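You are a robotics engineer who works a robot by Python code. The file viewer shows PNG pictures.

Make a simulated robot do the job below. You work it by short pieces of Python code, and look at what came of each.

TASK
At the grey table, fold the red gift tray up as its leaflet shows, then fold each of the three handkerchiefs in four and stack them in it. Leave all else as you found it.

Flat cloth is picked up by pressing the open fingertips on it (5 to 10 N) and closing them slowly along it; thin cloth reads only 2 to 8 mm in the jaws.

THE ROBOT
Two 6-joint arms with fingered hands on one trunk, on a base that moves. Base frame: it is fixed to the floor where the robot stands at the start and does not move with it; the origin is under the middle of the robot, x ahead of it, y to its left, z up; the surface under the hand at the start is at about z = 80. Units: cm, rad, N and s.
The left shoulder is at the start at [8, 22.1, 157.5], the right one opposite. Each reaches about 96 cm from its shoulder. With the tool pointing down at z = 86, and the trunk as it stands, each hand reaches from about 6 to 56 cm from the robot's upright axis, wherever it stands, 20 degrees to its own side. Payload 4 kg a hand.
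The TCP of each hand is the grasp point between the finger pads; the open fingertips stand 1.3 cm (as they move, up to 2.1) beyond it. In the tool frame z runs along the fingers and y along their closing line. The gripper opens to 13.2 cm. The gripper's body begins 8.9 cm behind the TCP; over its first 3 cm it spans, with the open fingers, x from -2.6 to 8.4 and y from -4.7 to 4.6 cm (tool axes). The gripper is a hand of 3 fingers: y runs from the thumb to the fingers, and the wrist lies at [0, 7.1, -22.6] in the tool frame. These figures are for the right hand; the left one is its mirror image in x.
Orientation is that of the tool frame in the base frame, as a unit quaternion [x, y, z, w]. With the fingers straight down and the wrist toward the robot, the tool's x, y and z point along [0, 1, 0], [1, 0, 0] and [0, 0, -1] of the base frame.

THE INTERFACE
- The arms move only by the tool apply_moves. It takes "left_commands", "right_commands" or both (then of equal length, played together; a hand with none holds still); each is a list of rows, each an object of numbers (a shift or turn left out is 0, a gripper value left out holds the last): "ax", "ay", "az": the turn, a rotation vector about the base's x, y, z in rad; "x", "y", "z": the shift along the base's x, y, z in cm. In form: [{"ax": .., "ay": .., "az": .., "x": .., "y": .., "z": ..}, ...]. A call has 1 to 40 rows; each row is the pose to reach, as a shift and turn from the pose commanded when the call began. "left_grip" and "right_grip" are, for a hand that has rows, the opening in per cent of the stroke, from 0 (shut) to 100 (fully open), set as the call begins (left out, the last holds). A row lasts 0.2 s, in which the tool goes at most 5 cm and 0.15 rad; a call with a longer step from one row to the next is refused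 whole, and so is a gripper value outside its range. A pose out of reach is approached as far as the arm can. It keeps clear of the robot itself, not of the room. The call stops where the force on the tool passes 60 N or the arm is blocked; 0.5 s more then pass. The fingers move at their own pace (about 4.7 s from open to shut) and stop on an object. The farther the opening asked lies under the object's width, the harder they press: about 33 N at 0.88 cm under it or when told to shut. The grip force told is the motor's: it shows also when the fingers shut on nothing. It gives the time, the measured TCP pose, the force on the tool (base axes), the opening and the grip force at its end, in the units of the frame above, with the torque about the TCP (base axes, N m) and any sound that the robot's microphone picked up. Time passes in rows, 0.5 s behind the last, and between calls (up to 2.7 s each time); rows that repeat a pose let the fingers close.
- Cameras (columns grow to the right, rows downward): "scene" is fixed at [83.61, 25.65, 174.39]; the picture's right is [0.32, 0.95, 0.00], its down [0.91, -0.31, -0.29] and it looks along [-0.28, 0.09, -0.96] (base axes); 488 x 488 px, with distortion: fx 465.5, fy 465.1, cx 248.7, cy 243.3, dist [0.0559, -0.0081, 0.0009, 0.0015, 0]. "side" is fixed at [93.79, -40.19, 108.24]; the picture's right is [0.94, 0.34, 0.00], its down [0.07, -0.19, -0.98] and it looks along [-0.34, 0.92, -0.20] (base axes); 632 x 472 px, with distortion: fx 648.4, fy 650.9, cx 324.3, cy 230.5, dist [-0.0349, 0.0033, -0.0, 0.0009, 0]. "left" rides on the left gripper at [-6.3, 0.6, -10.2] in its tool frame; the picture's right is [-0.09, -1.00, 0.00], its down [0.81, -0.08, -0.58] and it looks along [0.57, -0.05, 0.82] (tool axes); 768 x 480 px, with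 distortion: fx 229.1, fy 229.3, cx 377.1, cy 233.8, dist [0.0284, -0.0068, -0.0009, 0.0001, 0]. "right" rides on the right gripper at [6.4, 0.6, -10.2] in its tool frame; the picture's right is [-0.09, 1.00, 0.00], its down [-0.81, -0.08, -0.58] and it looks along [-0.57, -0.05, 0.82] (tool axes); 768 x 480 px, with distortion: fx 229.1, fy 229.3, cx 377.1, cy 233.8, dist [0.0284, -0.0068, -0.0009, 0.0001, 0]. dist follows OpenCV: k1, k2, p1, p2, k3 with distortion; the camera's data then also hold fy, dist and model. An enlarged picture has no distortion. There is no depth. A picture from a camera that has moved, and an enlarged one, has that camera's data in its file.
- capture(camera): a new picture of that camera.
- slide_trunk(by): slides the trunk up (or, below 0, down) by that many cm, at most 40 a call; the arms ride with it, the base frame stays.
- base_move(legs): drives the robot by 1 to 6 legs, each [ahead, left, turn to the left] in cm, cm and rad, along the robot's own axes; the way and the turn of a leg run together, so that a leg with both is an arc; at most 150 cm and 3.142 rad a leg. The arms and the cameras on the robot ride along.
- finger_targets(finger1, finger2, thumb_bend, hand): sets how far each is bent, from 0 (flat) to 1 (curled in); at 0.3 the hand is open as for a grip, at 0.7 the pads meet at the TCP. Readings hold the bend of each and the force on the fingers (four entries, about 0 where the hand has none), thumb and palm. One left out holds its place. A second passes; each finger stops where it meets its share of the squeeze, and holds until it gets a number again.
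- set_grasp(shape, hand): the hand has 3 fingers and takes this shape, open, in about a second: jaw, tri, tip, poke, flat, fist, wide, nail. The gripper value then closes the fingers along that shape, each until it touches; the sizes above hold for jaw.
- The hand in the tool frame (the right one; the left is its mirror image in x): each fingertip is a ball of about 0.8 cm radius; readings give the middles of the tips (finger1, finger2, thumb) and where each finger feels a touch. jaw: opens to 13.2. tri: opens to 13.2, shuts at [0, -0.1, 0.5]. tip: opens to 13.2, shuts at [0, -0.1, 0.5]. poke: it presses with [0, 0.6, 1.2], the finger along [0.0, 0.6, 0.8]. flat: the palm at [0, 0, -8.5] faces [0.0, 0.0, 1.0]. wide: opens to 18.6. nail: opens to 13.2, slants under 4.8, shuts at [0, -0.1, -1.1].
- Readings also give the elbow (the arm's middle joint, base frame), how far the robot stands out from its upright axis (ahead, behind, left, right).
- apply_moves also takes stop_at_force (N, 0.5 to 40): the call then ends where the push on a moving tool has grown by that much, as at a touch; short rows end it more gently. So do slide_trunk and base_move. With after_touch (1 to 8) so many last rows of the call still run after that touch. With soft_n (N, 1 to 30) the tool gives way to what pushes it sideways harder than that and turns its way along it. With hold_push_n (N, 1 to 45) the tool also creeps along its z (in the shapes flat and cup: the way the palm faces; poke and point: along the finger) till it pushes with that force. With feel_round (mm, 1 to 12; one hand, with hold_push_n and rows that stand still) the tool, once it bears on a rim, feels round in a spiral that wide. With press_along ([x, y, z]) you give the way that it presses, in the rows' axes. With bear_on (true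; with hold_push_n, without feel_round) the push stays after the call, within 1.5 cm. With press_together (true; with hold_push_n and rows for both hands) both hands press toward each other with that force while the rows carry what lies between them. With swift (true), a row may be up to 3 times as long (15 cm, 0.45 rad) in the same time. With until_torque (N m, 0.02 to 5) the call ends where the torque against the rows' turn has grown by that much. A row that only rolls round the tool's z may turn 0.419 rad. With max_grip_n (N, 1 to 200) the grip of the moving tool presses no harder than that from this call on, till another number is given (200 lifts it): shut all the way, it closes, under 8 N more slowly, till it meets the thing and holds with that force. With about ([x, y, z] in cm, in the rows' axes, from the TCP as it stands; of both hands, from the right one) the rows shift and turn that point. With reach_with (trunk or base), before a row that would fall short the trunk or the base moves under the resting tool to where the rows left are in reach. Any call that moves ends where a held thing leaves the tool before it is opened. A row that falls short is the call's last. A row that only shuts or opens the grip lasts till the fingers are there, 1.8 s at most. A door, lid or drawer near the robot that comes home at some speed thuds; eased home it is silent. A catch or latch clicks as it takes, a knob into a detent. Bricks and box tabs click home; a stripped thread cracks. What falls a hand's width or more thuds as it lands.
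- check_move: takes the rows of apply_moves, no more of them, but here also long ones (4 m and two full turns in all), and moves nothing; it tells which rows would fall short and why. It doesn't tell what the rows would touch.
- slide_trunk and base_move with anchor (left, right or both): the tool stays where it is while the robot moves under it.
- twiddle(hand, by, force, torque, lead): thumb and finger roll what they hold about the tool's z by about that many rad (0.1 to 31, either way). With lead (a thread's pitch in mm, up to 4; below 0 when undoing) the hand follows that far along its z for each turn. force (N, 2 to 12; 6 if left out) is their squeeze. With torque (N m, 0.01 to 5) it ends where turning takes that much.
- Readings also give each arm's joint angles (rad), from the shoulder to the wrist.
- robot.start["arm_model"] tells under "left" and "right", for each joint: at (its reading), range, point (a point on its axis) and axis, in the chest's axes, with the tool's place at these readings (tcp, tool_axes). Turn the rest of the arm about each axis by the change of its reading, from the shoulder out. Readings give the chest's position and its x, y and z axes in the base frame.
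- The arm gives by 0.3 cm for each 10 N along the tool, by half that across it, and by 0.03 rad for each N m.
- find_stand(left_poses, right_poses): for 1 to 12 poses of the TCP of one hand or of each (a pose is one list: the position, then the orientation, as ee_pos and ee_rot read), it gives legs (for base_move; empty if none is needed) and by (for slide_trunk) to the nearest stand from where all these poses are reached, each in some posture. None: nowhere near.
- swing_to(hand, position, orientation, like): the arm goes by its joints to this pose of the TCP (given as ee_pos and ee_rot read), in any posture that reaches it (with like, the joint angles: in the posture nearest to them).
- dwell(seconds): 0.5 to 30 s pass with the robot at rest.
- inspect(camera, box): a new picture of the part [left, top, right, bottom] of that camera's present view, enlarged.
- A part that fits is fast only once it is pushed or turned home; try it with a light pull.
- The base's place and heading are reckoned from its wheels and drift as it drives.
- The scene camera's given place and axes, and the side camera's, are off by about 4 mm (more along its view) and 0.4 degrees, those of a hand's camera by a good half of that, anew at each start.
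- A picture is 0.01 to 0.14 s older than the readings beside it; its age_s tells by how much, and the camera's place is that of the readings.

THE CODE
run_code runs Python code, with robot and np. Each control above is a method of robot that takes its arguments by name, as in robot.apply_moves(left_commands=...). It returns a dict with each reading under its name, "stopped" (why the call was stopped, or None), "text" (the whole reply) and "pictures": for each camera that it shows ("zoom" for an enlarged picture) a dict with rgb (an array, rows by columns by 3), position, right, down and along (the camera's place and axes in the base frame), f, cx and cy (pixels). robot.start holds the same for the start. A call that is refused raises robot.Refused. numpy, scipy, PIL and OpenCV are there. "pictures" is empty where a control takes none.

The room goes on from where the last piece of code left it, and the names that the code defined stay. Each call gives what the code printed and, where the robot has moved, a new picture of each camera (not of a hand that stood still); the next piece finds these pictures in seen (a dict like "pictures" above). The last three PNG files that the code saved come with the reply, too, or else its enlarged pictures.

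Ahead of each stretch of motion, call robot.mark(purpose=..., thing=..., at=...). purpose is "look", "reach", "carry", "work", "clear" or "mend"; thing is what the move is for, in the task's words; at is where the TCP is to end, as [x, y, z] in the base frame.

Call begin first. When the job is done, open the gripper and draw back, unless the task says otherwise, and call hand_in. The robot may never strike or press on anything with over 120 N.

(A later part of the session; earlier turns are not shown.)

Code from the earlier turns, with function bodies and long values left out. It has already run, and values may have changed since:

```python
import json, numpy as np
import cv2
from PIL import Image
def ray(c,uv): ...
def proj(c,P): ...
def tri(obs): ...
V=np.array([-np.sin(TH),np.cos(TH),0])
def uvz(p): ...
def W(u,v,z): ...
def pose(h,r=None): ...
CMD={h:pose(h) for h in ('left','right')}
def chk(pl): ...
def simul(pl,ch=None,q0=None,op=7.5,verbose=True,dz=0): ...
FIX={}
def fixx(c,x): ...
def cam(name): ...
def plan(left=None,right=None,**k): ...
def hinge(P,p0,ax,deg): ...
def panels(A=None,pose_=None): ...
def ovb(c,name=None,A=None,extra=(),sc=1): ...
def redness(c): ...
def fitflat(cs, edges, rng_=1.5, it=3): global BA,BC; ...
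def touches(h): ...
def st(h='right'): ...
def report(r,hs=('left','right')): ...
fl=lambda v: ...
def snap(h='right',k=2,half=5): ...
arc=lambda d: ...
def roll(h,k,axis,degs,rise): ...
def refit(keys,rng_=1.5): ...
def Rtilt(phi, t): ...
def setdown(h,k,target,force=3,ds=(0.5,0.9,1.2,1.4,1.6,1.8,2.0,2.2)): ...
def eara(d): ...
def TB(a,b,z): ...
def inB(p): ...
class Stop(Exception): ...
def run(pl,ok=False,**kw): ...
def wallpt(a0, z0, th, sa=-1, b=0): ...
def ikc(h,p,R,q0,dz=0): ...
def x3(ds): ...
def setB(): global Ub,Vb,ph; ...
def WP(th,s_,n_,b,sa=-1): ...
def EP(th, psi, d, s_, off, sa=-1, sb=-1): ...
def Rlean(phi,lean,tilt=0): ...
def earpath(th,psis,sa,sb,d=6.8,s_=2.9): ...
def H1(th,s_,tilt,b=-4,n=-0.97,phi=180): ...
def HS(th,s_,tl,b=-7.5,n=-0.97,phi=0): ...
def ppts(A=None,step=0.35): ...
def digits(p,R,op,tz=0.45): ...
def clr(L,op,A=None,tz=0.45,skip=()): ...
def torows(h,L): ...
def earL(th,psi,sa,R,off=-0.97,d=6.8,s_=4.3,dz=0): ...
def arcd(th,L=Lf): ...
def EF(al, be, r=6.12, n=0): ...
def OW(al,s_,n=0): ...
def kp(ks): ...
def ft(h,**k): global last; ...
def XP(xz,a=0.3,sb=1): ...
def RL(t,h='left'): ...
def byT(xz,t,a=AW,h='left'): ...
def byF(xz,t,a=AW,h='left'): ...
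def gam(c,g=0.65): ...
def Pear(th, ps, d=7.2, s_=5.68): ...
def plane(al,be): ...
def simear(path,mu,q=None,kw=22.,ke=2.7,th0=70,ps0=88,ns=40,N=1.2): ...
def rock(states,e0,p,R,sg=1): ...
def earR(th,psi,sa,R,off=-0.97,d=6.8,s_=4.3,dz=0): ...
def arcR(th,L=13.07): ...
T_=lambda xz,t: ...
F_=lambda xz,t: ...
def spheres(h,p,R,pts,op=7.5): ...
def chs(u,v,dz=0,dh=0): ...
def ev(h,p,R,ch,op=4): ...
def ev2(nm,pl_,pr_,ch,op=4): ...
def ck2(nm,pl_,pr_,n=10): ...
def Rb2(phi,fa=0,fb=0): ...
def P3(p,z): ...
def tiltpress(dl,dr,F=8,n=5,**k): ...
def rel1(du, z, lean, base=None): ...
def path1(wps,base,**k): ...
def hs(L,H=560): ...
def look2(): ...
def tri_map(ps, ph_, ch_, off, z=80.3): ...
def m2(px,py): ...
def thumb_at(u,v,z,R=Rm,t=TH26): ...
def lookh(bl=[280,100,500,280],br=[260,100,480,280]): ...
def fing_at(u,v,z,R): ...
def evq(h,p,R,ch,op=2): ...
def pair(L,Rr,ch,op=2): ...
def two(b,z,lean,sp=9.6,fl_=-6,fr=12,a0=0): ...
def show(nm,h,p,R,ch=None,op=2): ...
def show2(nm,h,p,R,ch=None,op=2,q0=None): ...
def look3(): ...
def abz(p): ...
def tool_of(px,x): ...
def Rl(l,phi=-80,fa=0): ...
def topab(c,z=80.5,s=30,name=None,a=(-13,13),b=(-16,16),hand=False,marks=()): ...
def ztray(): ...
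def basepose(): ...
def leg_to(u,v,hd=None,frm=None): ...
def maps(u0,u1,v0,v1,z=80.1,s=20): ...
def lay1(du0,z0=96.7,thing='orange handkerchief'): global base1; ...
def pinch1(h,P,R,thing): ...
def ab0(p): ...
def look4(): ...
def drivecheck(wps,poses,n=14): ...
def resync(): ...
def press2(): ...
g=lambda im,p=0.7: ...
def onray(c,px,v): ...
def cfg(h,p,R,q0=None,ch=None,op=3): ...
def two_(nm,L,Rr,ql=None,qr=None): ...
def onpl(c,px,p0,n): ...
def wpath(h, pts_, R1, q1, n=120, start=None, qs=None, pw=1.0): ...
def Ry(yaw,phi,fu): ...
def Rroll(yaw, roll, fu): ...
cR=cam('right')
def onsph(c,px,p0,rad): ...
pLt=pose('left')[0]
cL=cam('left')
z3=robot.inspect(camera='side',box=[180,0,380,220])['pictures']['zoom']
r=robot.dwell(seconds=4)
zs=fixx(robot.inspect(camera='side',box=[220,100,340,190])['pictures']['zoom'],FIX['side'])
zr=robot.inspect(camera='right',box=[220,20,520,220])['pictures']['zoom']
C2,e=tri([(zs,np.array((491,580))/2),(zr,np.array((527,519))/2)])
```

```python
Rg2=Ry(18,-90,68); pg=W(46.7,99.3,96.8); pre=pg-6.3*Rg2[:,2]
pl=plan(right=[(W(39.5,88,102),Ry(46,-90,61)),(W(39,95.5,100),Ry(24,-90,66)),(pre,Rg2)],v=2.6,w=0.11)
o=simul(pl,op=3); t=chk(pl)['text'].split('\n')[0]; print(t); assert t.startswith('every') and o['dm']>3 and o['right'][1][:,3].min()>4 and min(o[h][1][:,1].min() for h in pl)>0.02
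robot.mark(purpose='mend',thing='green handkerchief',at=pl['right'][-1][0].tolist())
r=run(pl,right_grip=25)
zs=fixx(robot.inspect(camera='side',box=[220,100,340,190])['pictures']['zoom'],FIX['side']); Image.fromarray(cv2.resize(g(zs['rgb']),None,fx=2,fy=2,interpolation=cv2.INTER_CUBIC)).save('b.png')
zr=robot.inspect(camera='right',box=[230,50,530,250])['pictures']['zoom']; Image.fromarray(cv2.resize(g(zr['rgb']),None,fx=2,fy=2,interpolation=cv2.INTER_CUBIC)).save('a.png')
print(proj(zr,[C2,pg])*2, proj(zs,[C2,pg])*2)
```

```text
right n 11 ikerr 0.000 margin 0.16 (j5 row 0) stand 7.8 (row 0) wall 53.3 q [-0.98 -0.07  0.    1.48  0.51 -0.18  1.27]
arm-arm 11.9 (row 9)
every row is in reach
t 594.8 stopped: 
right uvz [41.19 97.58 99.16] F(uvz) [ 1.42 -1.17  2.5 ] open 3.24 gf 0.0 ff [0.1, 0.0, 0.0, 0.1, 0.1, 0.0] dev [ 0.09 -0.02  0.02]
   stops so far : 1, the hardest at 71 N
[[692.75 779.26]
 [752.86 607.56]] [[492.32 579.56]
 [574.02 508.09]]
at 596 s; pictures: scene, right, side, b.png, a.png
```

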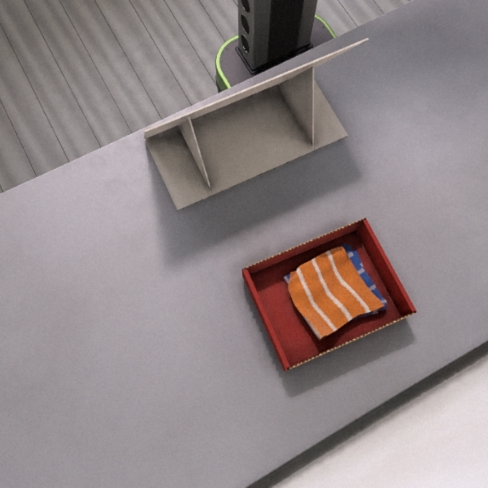

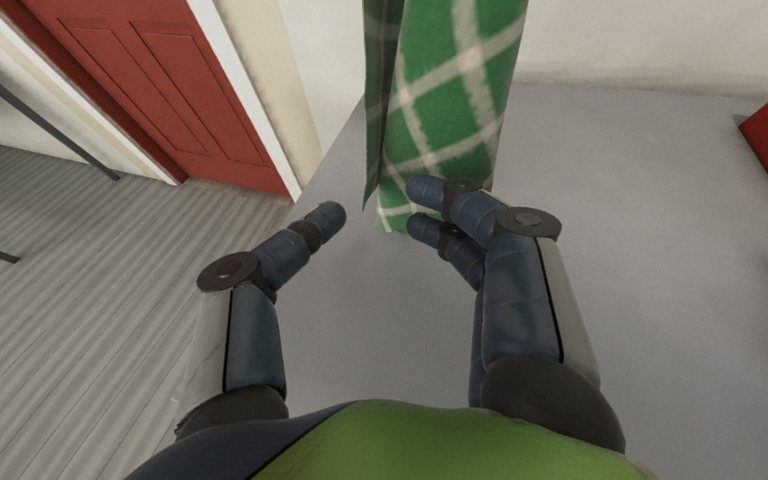

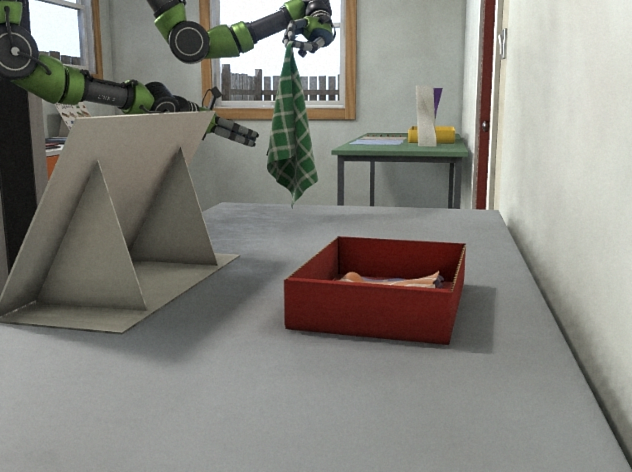

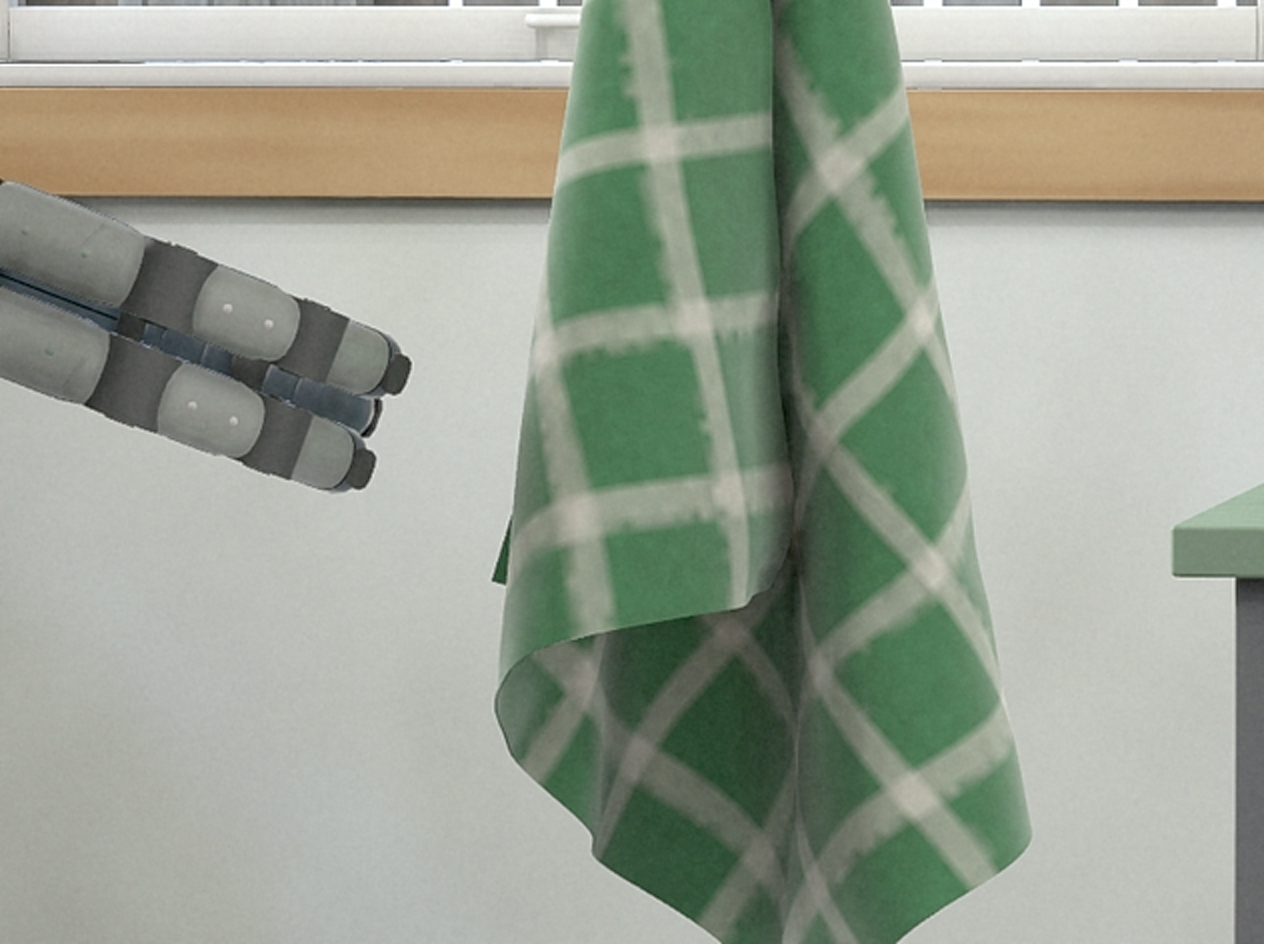

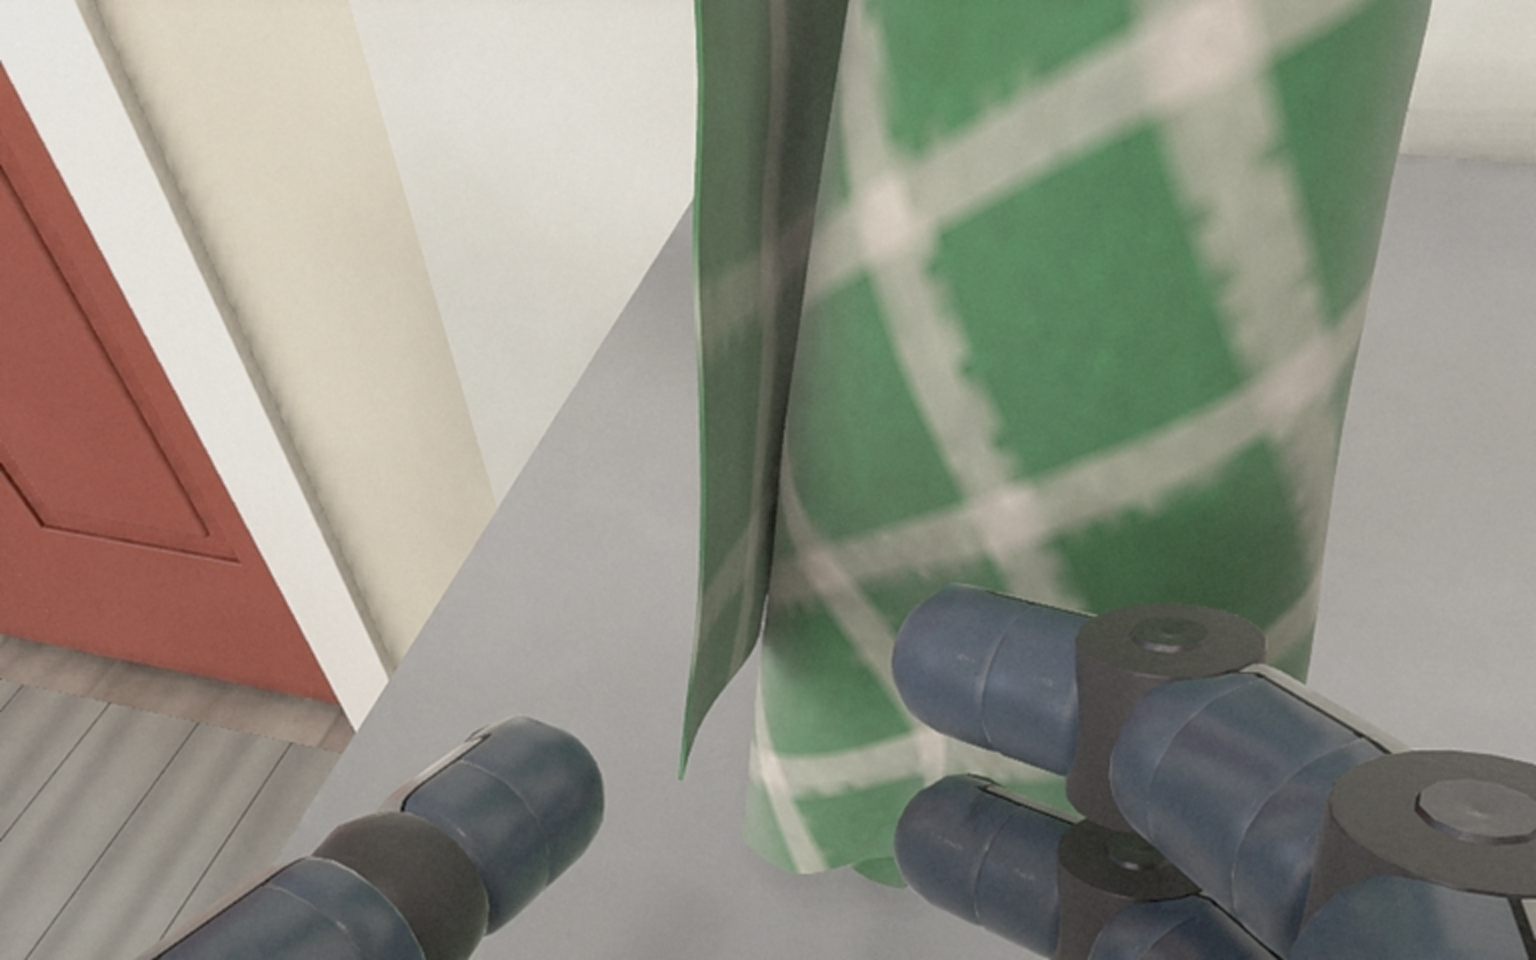

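```python
C2,e=tri([(zs,np.array((492,580))/2),(zr,np.array((683,779))/2)]); print(uvz(C2).round(2),e)
pg=C2+W(1.75,0.35,1.75)
pl=plan(right=[(pg-3.5*Rg2[:,2]+0.2*V,Rg2),(pg,Rg2)],v=1.0,w=0.11,rnd=1.0)
o=simul(pl,op=3); t=chk(pl)['text'].split('\n')[0]; print(t); assert t.startswith('every')
robot.mark(purpose='mend',thing='green handkerchief',at=pg.tolist())
r=run(pl,right_grip=20); st('right')
zs=fixx(robot.inspect(camera='side',box=[240,120,310,173])['pictures']['zoom'],FIX['side']); Image.fromarray(g(zs['rgb'])).save('b.png')
zr=robot.inspect(camera='right',box=[260,130,500,310])['pictures']['zoom']; Image.fromarray(cv2.resize(g(zr['rgb']),None,fx=1.5,fy=1.5,interpolation=cv2.INTER_CUBIC)).save('a.png')
print(proj(zr,[C2,pg])*1.5)
```

```text
[44.53 99.91 95.06] [0.01365021008994114, 0.0136502100899297]
right n 8 ikerr 0.000 margin 0.89 (j0 row 0) stand 28.4 (row 7) wall 54.1 q [-0.91  0.1   0.    1.22  1.17 -0.17  0.58]
arm-arm 12.1 (row 0)
every row is in reach
t 601.5 stopped: 
right uvz [ 46.31 100.28  96.83] F(uvz) [ 0.93 -0.47  3.1 ] open 2.53 gf 0.1 ff [0.0, 0.0, 0.0, 0.1, 0.1, 0.0] dev [0.03 0.02 0.02]
   stops so far : 1, the hardest at 71 N
   tips [[47.74, 98.61, 97.86], [47.07, 98.15, 95.59], [46.07, 102.56, 96.63]] touch [] other F [ 2.81 -1.31 -0.2 ]
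[[563.64 551.28]
 [567.6  367.95]]
at 602 s; pictures: scene, right, side, b.png, a.png
```

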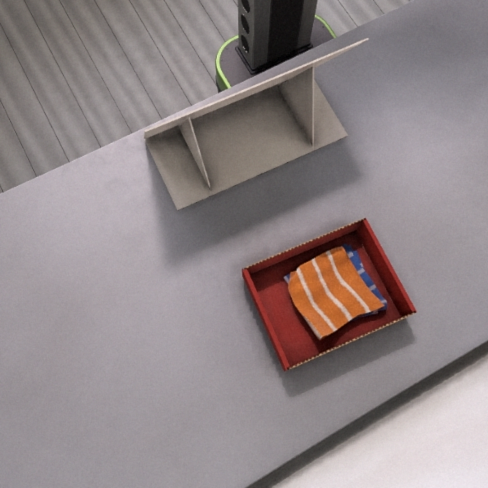

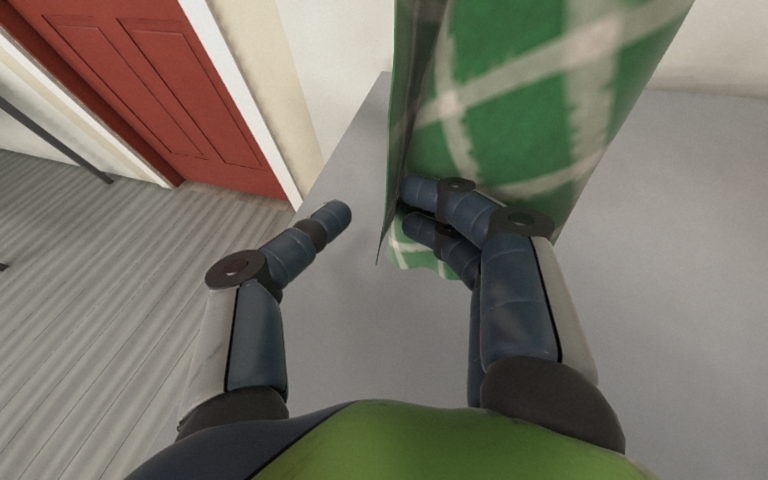

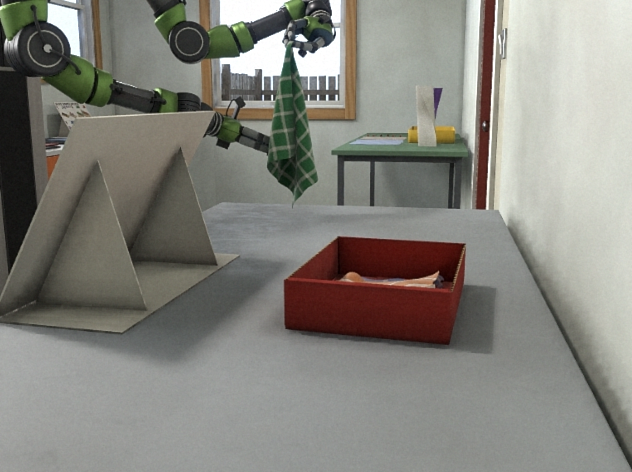

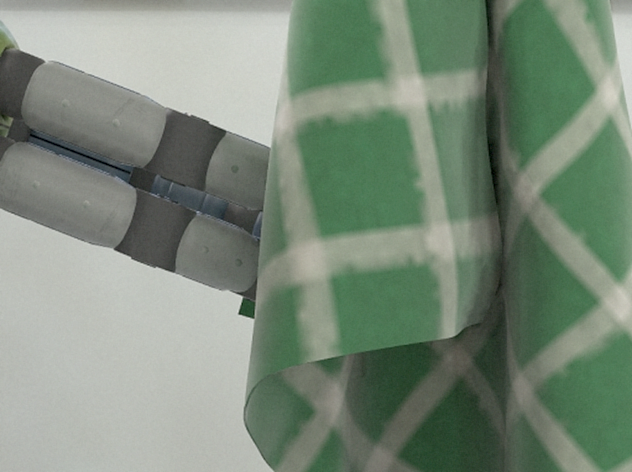

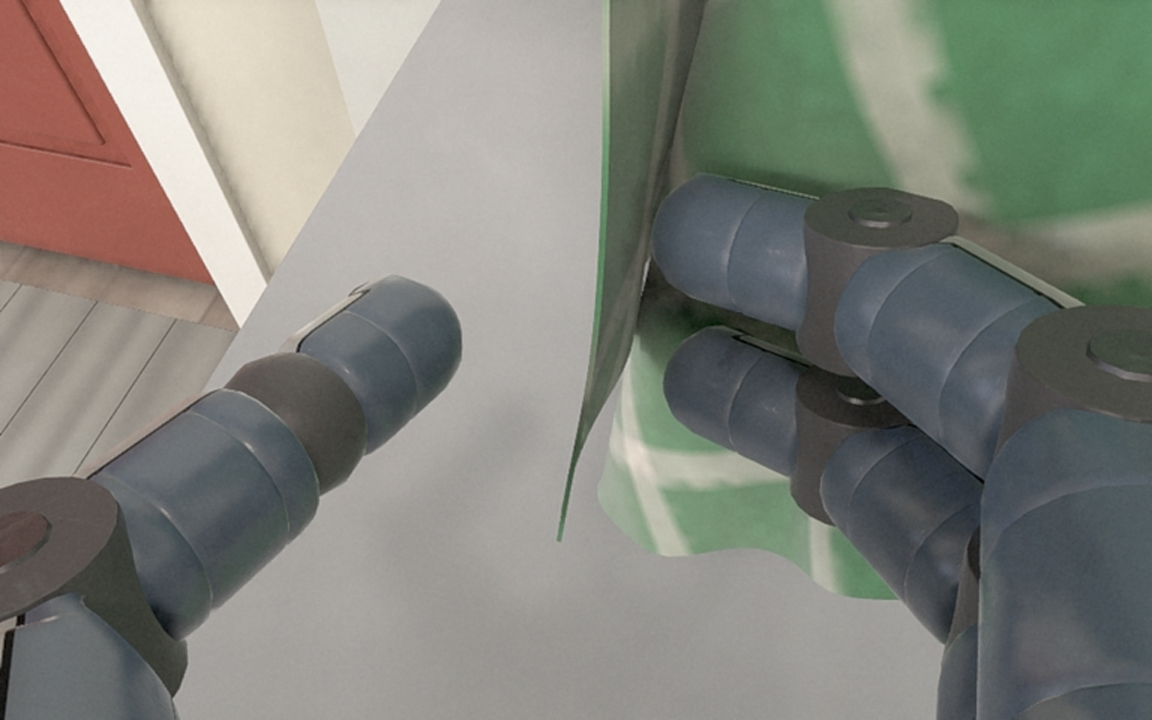

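```python
pg2=pg+W(0.35,0.1,0.2)
robot.mark(purpose='mend',thing='green handkerchief',at=pg2.tolist())
r=run({'right':[((pg+pg2)/2,Rg2)]+[(pg2,Rg2)]*8},right_grip=0,max_grip_n=15); st('right')
zr=robot.inspect(camera='right',box=[260,130,500,310])['pictures']['zoom']; Image.fromarray(cv2.resize(g(zr['rgb']),None,fx=1.5,fy=1.5,interpolation=cv2.INTER_CUBIC)).save('a.png')
print(np.linalg.norm(CMD['left'][0]-pg2))
```

```text
t 604.0 stopped: 
right uvz [ 46.63 100.38  97.05] F(uvz) [ 0.86 -0.86  4.2 ] open 0.0 gf 15.2 ff [0.0, 0.1, 0.0, 0.0, 0.1, 0.1] dev [-0.01  0.02  0.04]
   stops so far : 1, the hardest at 71 N
   tips [[47.66, 100.21, 98.04], [46.85, 99.9, 95.76], [46.88, 100.95, 96.9]] touch [] other F [ 2.36 -1.03 -1.6 ]
25.290901898361785
at 604 s; pictures: scene, right, side, a.png
```

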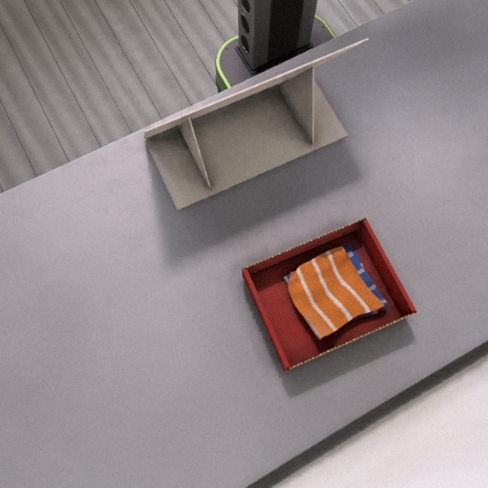

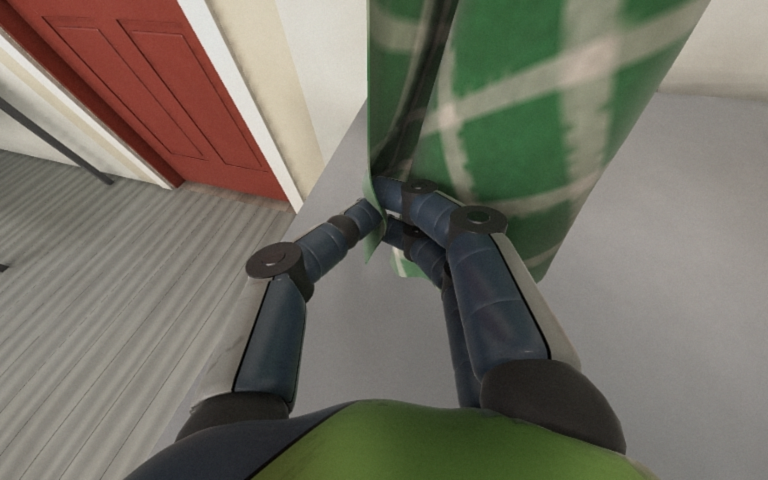

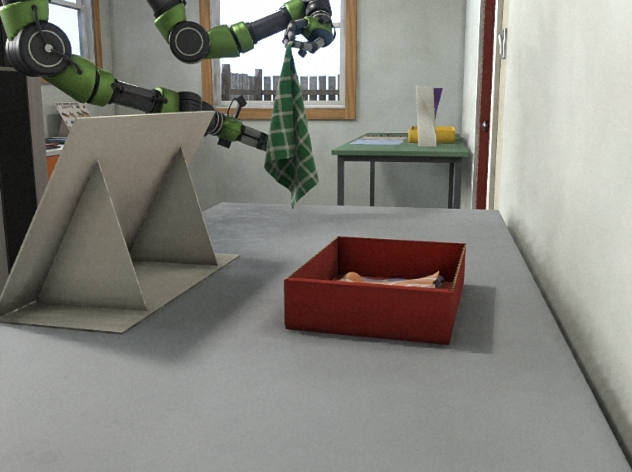

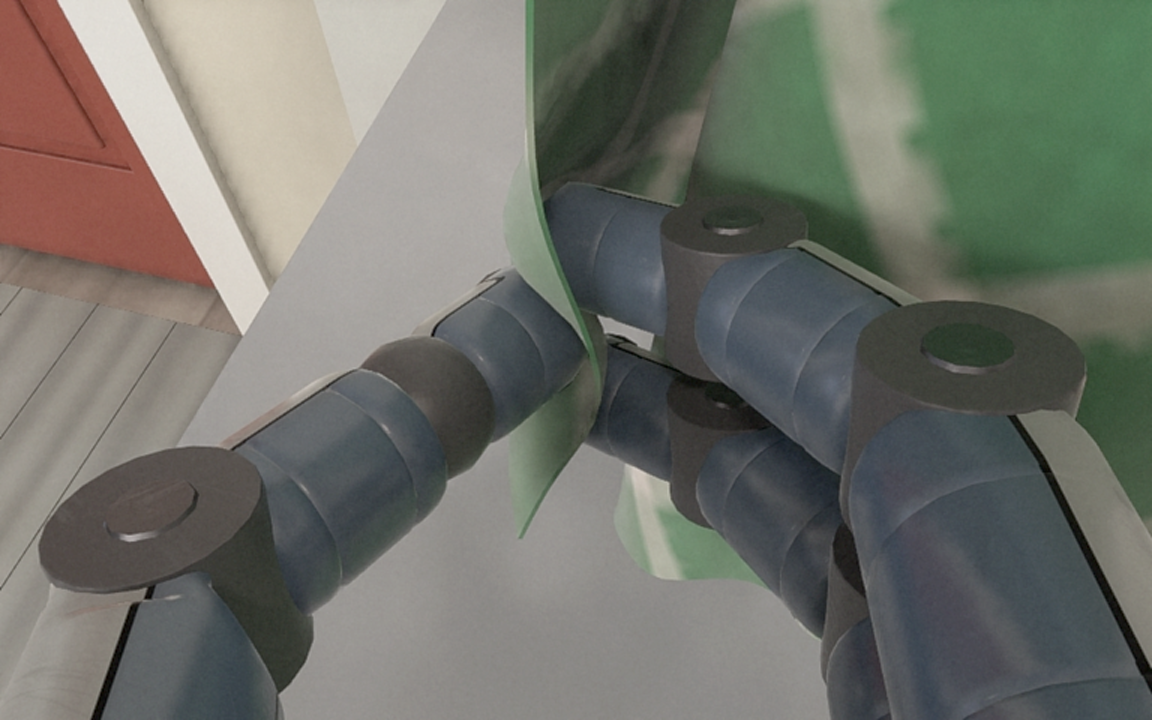

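```python
qL0=np.array([-0.2,0,0,2.2,0,-1.7,0.]); qR0=np.array([-0.2,0,0,2.2,0,-1.7,0.])
for u,z,fu in ((40,112,60),(40,112,70),(43,112,65),(40,108,60),(46,103,50),(55,95,40),(57,94,30),(50,94,30),(43,88,28),(41,83.5,27),(44,83.5,27)):
    two_('u%d z%d fu%d'%(u,z,fu),(W(u,97,z),Ry(0,0,fu)),(W(u,72.5,z),Ry(0,0,fu)),qL0,qR0)
```

```text
u40 z112 fu60 e0.00 mg 0.14(j3) cl 37 tb 28 q[-0.2 -0.5  0.   2.4 -0.1 -1.6  0.2] | e0.00 mg 0.27(j3) cl 17 tb 28 q[-0.7 -0.3  0.   2.3 -0.2 -1.7  0.6] aa 6.5
u40 z112 fu70 e0.00 mg 0.17(j3) cl 37 tb 28 q[-0.2 -0.6  0.   2.4 -0.1 -1.3  0.3] | e0.00 mg 0.30(j3) cl 17 tb 28 q[-0.8 -0.4  0.   2.3 -0.4 -1.5  0.6] aa 6.5
u43 z112 fu65 e0.00 mg 0.20(j3) cl 36 tb 28 q[-0.2 -0.4  0.   2.4 -0.1 -1.5  0.2] | e0.00 mg 0.33(j3) cl 16 tb 28 q[-0.6 -0.3  0.   2.2 -0.3 -1.6  0.5] aa 6.5
u40 z108 fu60 e0.00 mg 0.24(j3) cl 36 tb 24 q[-0.2 -0.5  0.   2.3 -0.1 -1.5  0.2] | e0.00 mg 0.36(j3) cl 15 tb 24 q[-0.7 -0.3  0.   2.2 -0.2 -1.6  0.6] aa 6.5
u46 z103 fu50 e0.00 mg 0.36(j5) cl 33 tb 20 q[-0.1 -0.2  0.   2.1 -0.  -1.6  0.2] | e0.00 mg 0.32(j5) cl 14 tb 20 q[-0.5 -0.1  0.   2.  -0.1 -1.7  0.4] aa 6.5
u55 z95 fu40 e0.00 mg 0.37(j5) cl 32 tb 12 q[-0.1  0.1  0.   1.6  0.  -1.6  0.1] | e0.00 mg 0.39(j5) cl 11 tb 12 q[-0.4  0.2  0.   1.4 -0.  -1.6  0.3] aa 6.5
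u57 z94 fu30 e0.00 mg 0.24(j5) cl 32 tb 11 q[-0.1  0.2  0.   1.4  0.  -1.8  0.1] | e0.00 mg 0.28(j5) cl 12 tb 11 q[-0.3  0.4  0.   1.2  0.  -1.7  0.3] aa 6.5
u50 z94 fu30 e0.00 mg 0.18(j5) cl 31 tb 11 q[-0.1  0.1  0.   1.6  0.  -1.8  0.1] | e0.00 mg 0.21(j5) cl 11 tb 11 q[-0.4  0.2  0.   1.5  0.  -1.8  0.3] aa 6.5
u43 z88 fu28 e0.00 mg 0.31(j5) cl 31 tb 5 q[-0.1 -0.1  0.   1.6  0.  -1.7  0.1] | e0.00 mg 0.32(j5) cl 12 tb 5 q[-0.5  0.   0.   1.5  0.1 -1.7  0.4] aa 6.5
u41 z83 fu27 e0.00 mg 0.42(j5) cl 31 tb 1 q[-0.1 -0.1  0.   1.5  0.  -1.6  0.1] | e0.00 mg 0.44(j5) cl 12 tb 1 q[-0.5  0.   0.   1.4  0.1 -1.6  0.4] aa 6.5
u44 z83 fu27 e0.00 mg 0.43(j5) cl 31 tb 1 q[-0.1 -0.   0.   1.4  0.  -1.6  0.1] | e0.00 mg 0.45(j5) cl 11 tb 1 q[-0.4  0.1  0.   1.3  0.1 -1.6  0.4] aa 6.5
at 604 s; pictures: none, as the robot has not moved
```

```python
pl=plan(left=[(W(50,98,121),Ry(-75,-38,70)),(W(46,98,118.5),Ry(-35,-18,66)),(W(42,97,113),Ry(0,0,60))],
        right=[(W(41.5,91,101),Ry(20,-68,64)),(W(40.5,79,107.5),Ry(12,-35,62)),(W(42,72.6,113),Ry(0,0,60))],v=2.0,w=0.10)
print([round(float(np.linalg.norm(a[0]-b[0])),1) for a,b in zip(pl['left'],pl['right'])])
o=simul(pl,op=1); t=chk(pl)['text'].split('\n')[0]; print(t); assert t.startswith('every') and o['dm']>2.5 and o['right'][1][:,3].min()>4 and min(o[h][1][:,1].min() for h in pl)>0.02
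robot.mark(purpose='mend',thing='green handkerchief',at=pl['right'][-1][0].tolist())
r=run(pl)
```

```text
[25.0, 24.5, 23.9, 23.5, 23.2, 23.0, 22.8, 22.7, 22.3, 21.9, 21.6, 21.4, 21.4, 21.5, 21.7, 22.1, 22.4, 22.4, 22.3, 22.4, 22.5, 22.8, 23.1, 23.6, 24.1, 24.4]
left n 26 ikerr 0.000 margin 0.14 (j3 row 21) stand 36.5 (row 25) wall 43.3 q [-0.15 -0.39  0.    2.41 -0.04 -1.66  0.2 ]
right n 26 ikerr 0.000 margin 0.24 (j5 row 25) stand 16.3 (row 25) wall 54.7 q [-0.64 -0.22  0.    2.28 -0.23 -1.77  0.51]
arm-arm 6.4 (row 25)
every row is in reach
t 611.2 stopped: 
left uvz [ 42.01  97.09 112.97] F(uvz) [ 1.35 -0.95  0.9 ] open 0.0 gf 15.7 ff [0.0, 0.1, 0.0, 0.0, 0.0, 0.0] dev [ 0.01  0.09 -0.03]
right uvz [ 41.97  72.49 113.09] F(uvz) [ 0.19 -0.64  2.  ] open 0.0 gf 15.3 ff [0.1, 0.1, 0.0, 0.1, 0.0, 0.1] dev [-0.03 -0.11  0.09]
   stops so far : 1, the hardest at 71 N
at 611 s; pictures: scene, right, left, side
```

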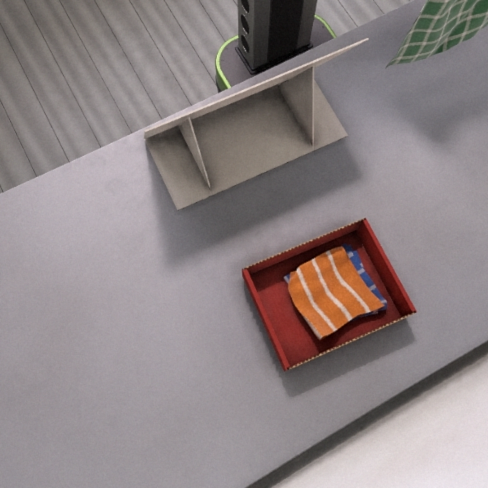

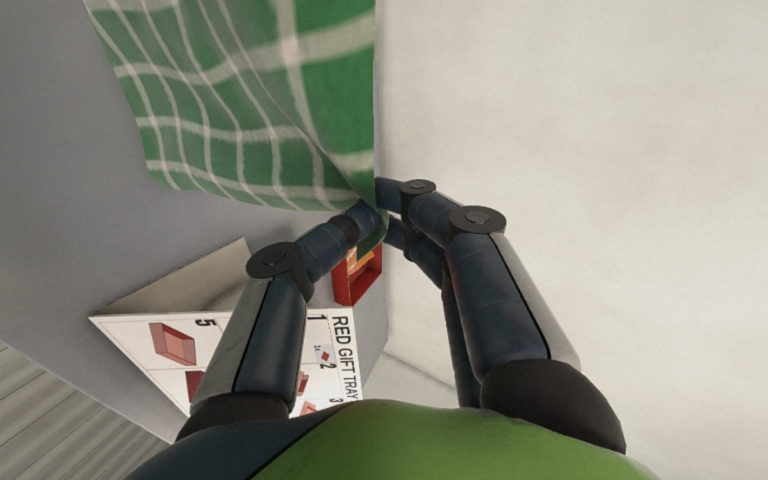

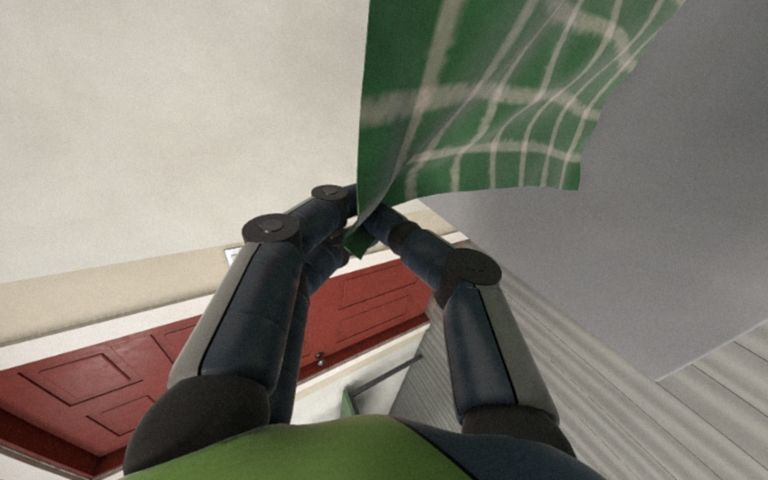

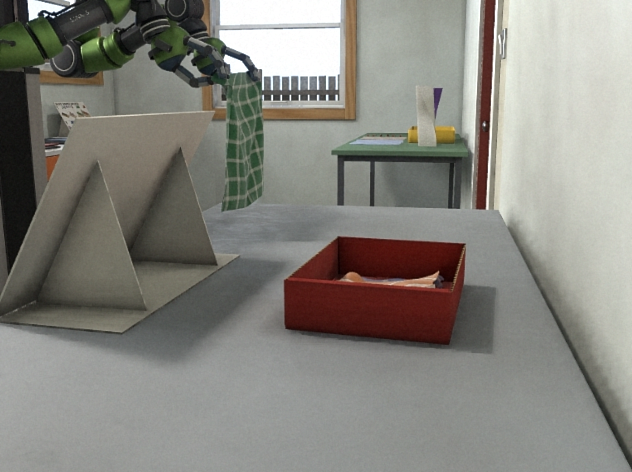

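```python
r=robot.dwell(seconds=2); last=r
cL=cam('left'); cR=cam('right')
zs=fixx(robot.inspect(camera='side',box=[170,60,330,225])['pictures']['zoom'],FIX['side']); Image.fromarray(cv2.resize(g(zs['rgb']),None,fx=2,fy=2,interpolation=cv2.INTER_CUBIC)).save('b.png')
zc=fixx(robot.inspect(camera='scene',box=[368,0,488,120])['pictures']['zoom'],FIX['scene']); Image.fromarray(cv2.resize(g(zc['rgb']),None,fx=2,fy=2,interpolation=cv2.INTER_CUBIC)).save('c.png')
Image.fromarray(g(np.vstack([cv2.resize(cL['rgb'][:280,300:768],None,fx=2,fy=2,interpolation=cv2.INTER_CUBIC),cv2.resize(cR['rgb'][:280,0:468],None,fx=2,fy=2,interpolation=cv2.INTER_CUBIC)]))).save('a.png')
```

```text
at 615 s; pictures: scene, side, b.png, c.png, a.png
```

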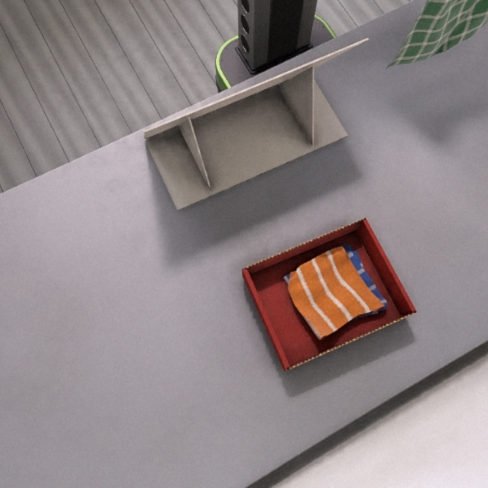

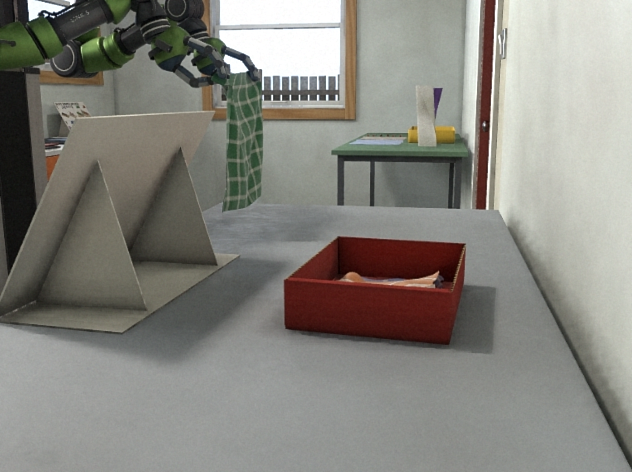

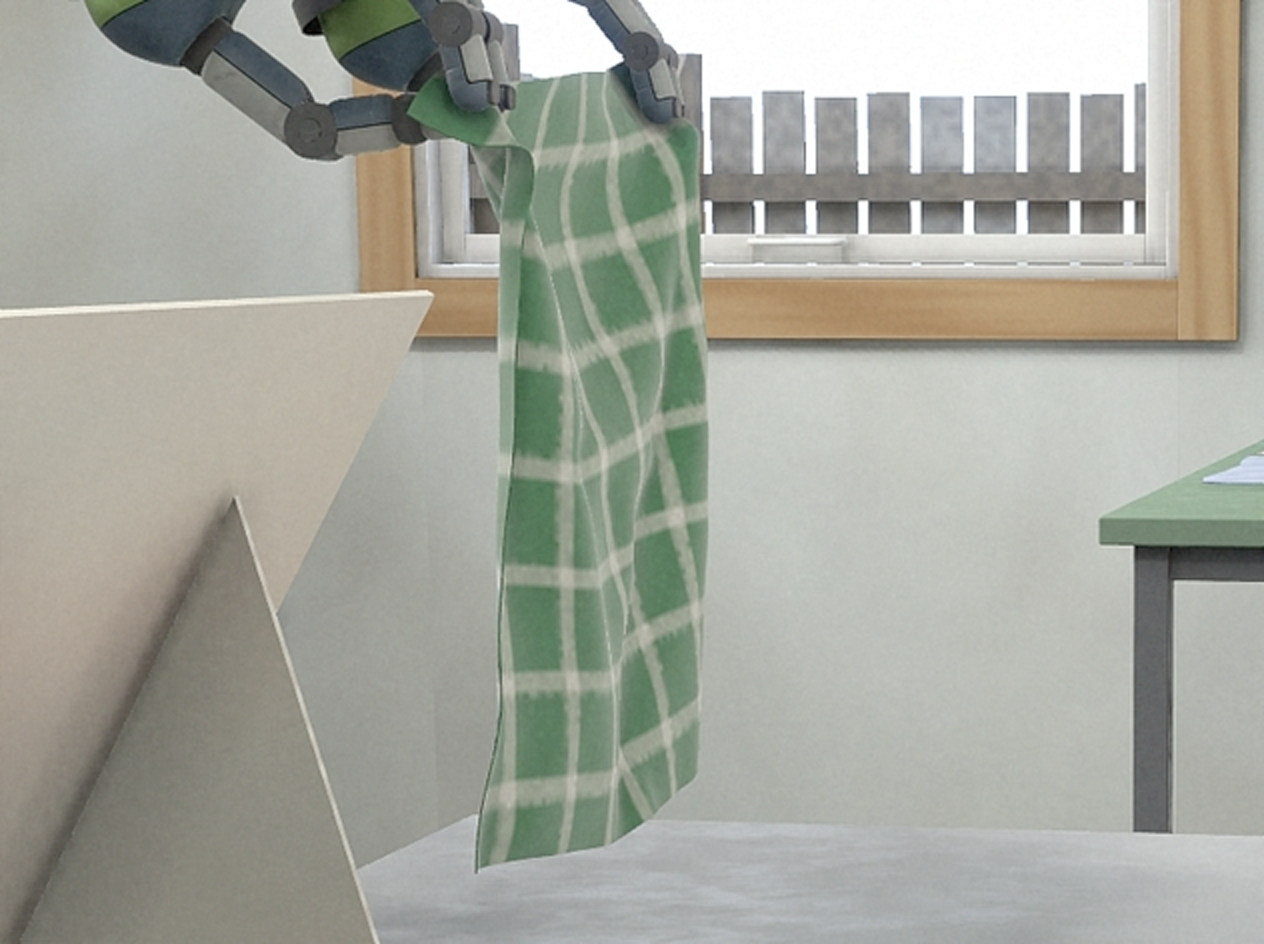

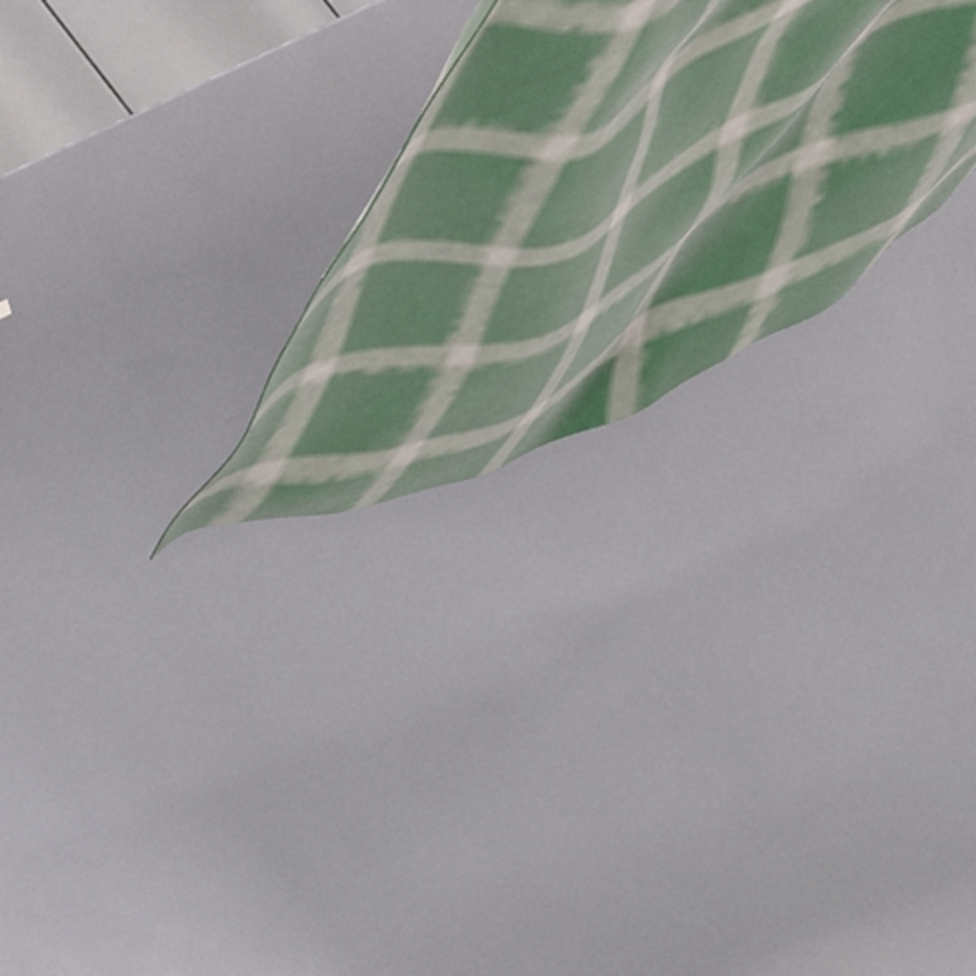

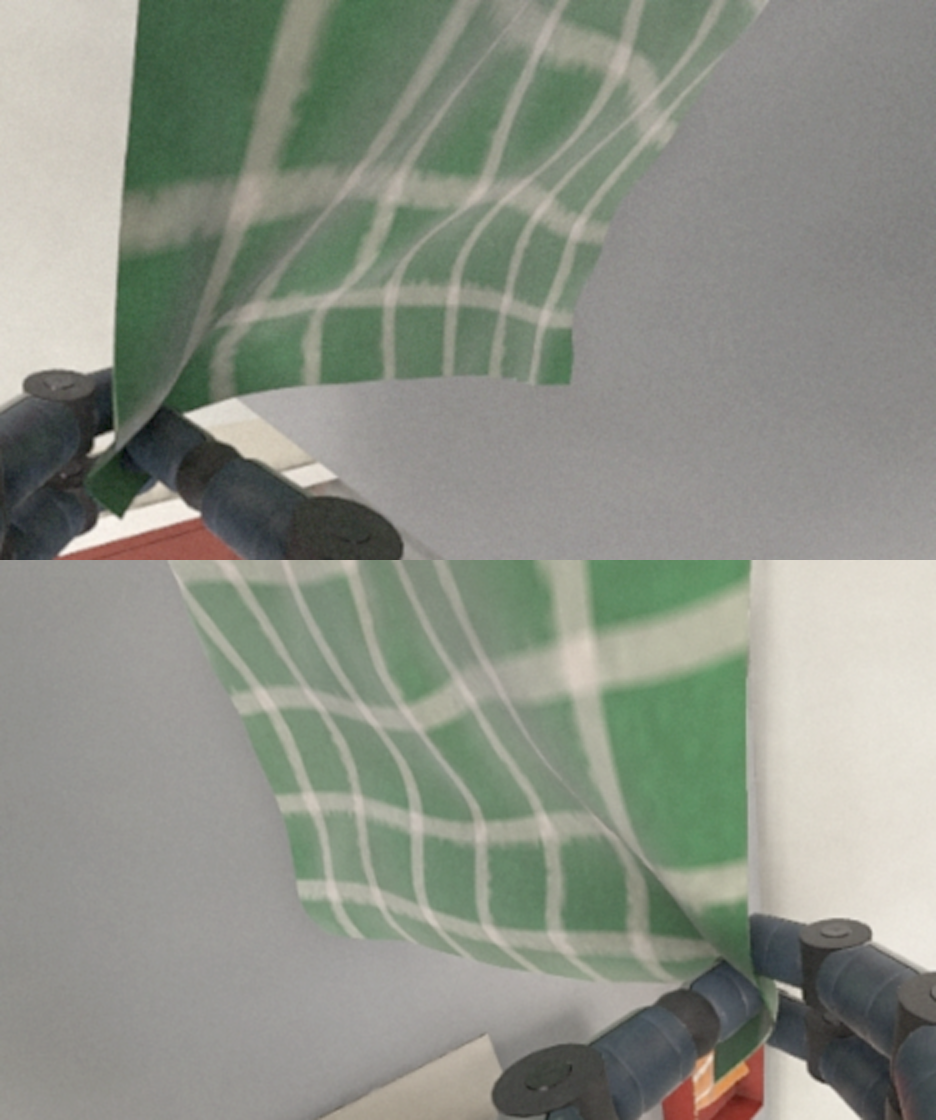

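```python
p,e=tri([(zs,np.array((477,872))/2),(zc,np.array((151,558))/2)]); print('C1',uvz(p).round(1),np.round(e,2))
p,e=tri([(zs,np.array((697,778))/2),(cL,(300+571/2,383/2))]); print('C3',uvz(p).round(1),np.round(e,2))
def both(wps,vl=97.0,vr=72.6,**k):
    return plan(left=[(W(u,vl,z),Ry(0,0,fu)) for u,z,fu in wps],right=[(W(u,vr,z),Ry(0,0,fu)) for u,z,fu in wps],**k)
pl=both([(40.5,110.2,58),(43.5,107.6,55),(49.5,102,46),(55.5,96,38)],vl=97.1,vr=72.4,v=1.4,w=0.1,rnd=1.2)
o=simul(pl,op=1); t=chk(pl)['text'].split('\n')[0]; print(t); assert t.startswith('every') and o['dm']>2.5 and o['right'][1][:,3].min()>4 and min(o[h][1][:,1].min() for h in pl)>0.02
robot.mark(purpose='work',thing='green handkerchief',at=pl['right'][-1][0].tolist())
r=run(pl)
zs=fixx(robot.inspect(camera='side',box=[180,130,340,250])['pictures']['zoom'],FIX['side']); Image.fromarray(cv2.resize(g(zs['rgb']),None,fx=2,fy=2,interpolation=cv2.INTER_CUBIC)).save('b.png')
maps(34,62,64,104,s=19)
```

```text
C1 [42.8 69.9 85.9] [0.04 0.04]
C3 [43.  99.1 85. ] [0.1 0.1]
left n 19 ikerr 0.000 margin 0.16 (j3 row 0) stand 31.6 (row 15) wall 45.6 q [-0.06  0.12  0.    1.56  0.02 -1.7   0.12]
right n 19 ikerr 0.000 margin 0.25 (j5 row 0) stand 11.2 (row 16) wall 45.6 q [-0.38  0.23  0.    1.42 -0.01 -1.67  0.31]
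arm-arm 6.5 (row 0)
every row is in reach
t 619.0 stopped: 
left uvz [55.49 97.21 96.01] F(uvz) [ 0.8  -0.65  0.6 ] open 0.0 gf 14.1 ff [0.0, 0.0, 0.0, 0.0, 0.0, 0.0] dev [-0.01  0.11  0.01]
right uvz [55.52 72.38 96.  ] F(uvz) [0.12 0.08 1.9 ] open 0.0 gf 15.4 ff [0.0, 0.0, 0.1, 0.0, 0.0, 0.0] dev [ 0.02 -0.02  0.  ]
   stops so far : 1, the hardest at 71 N
at 619 s; pictures: scene, right, left, side, b.png, maps.png
```

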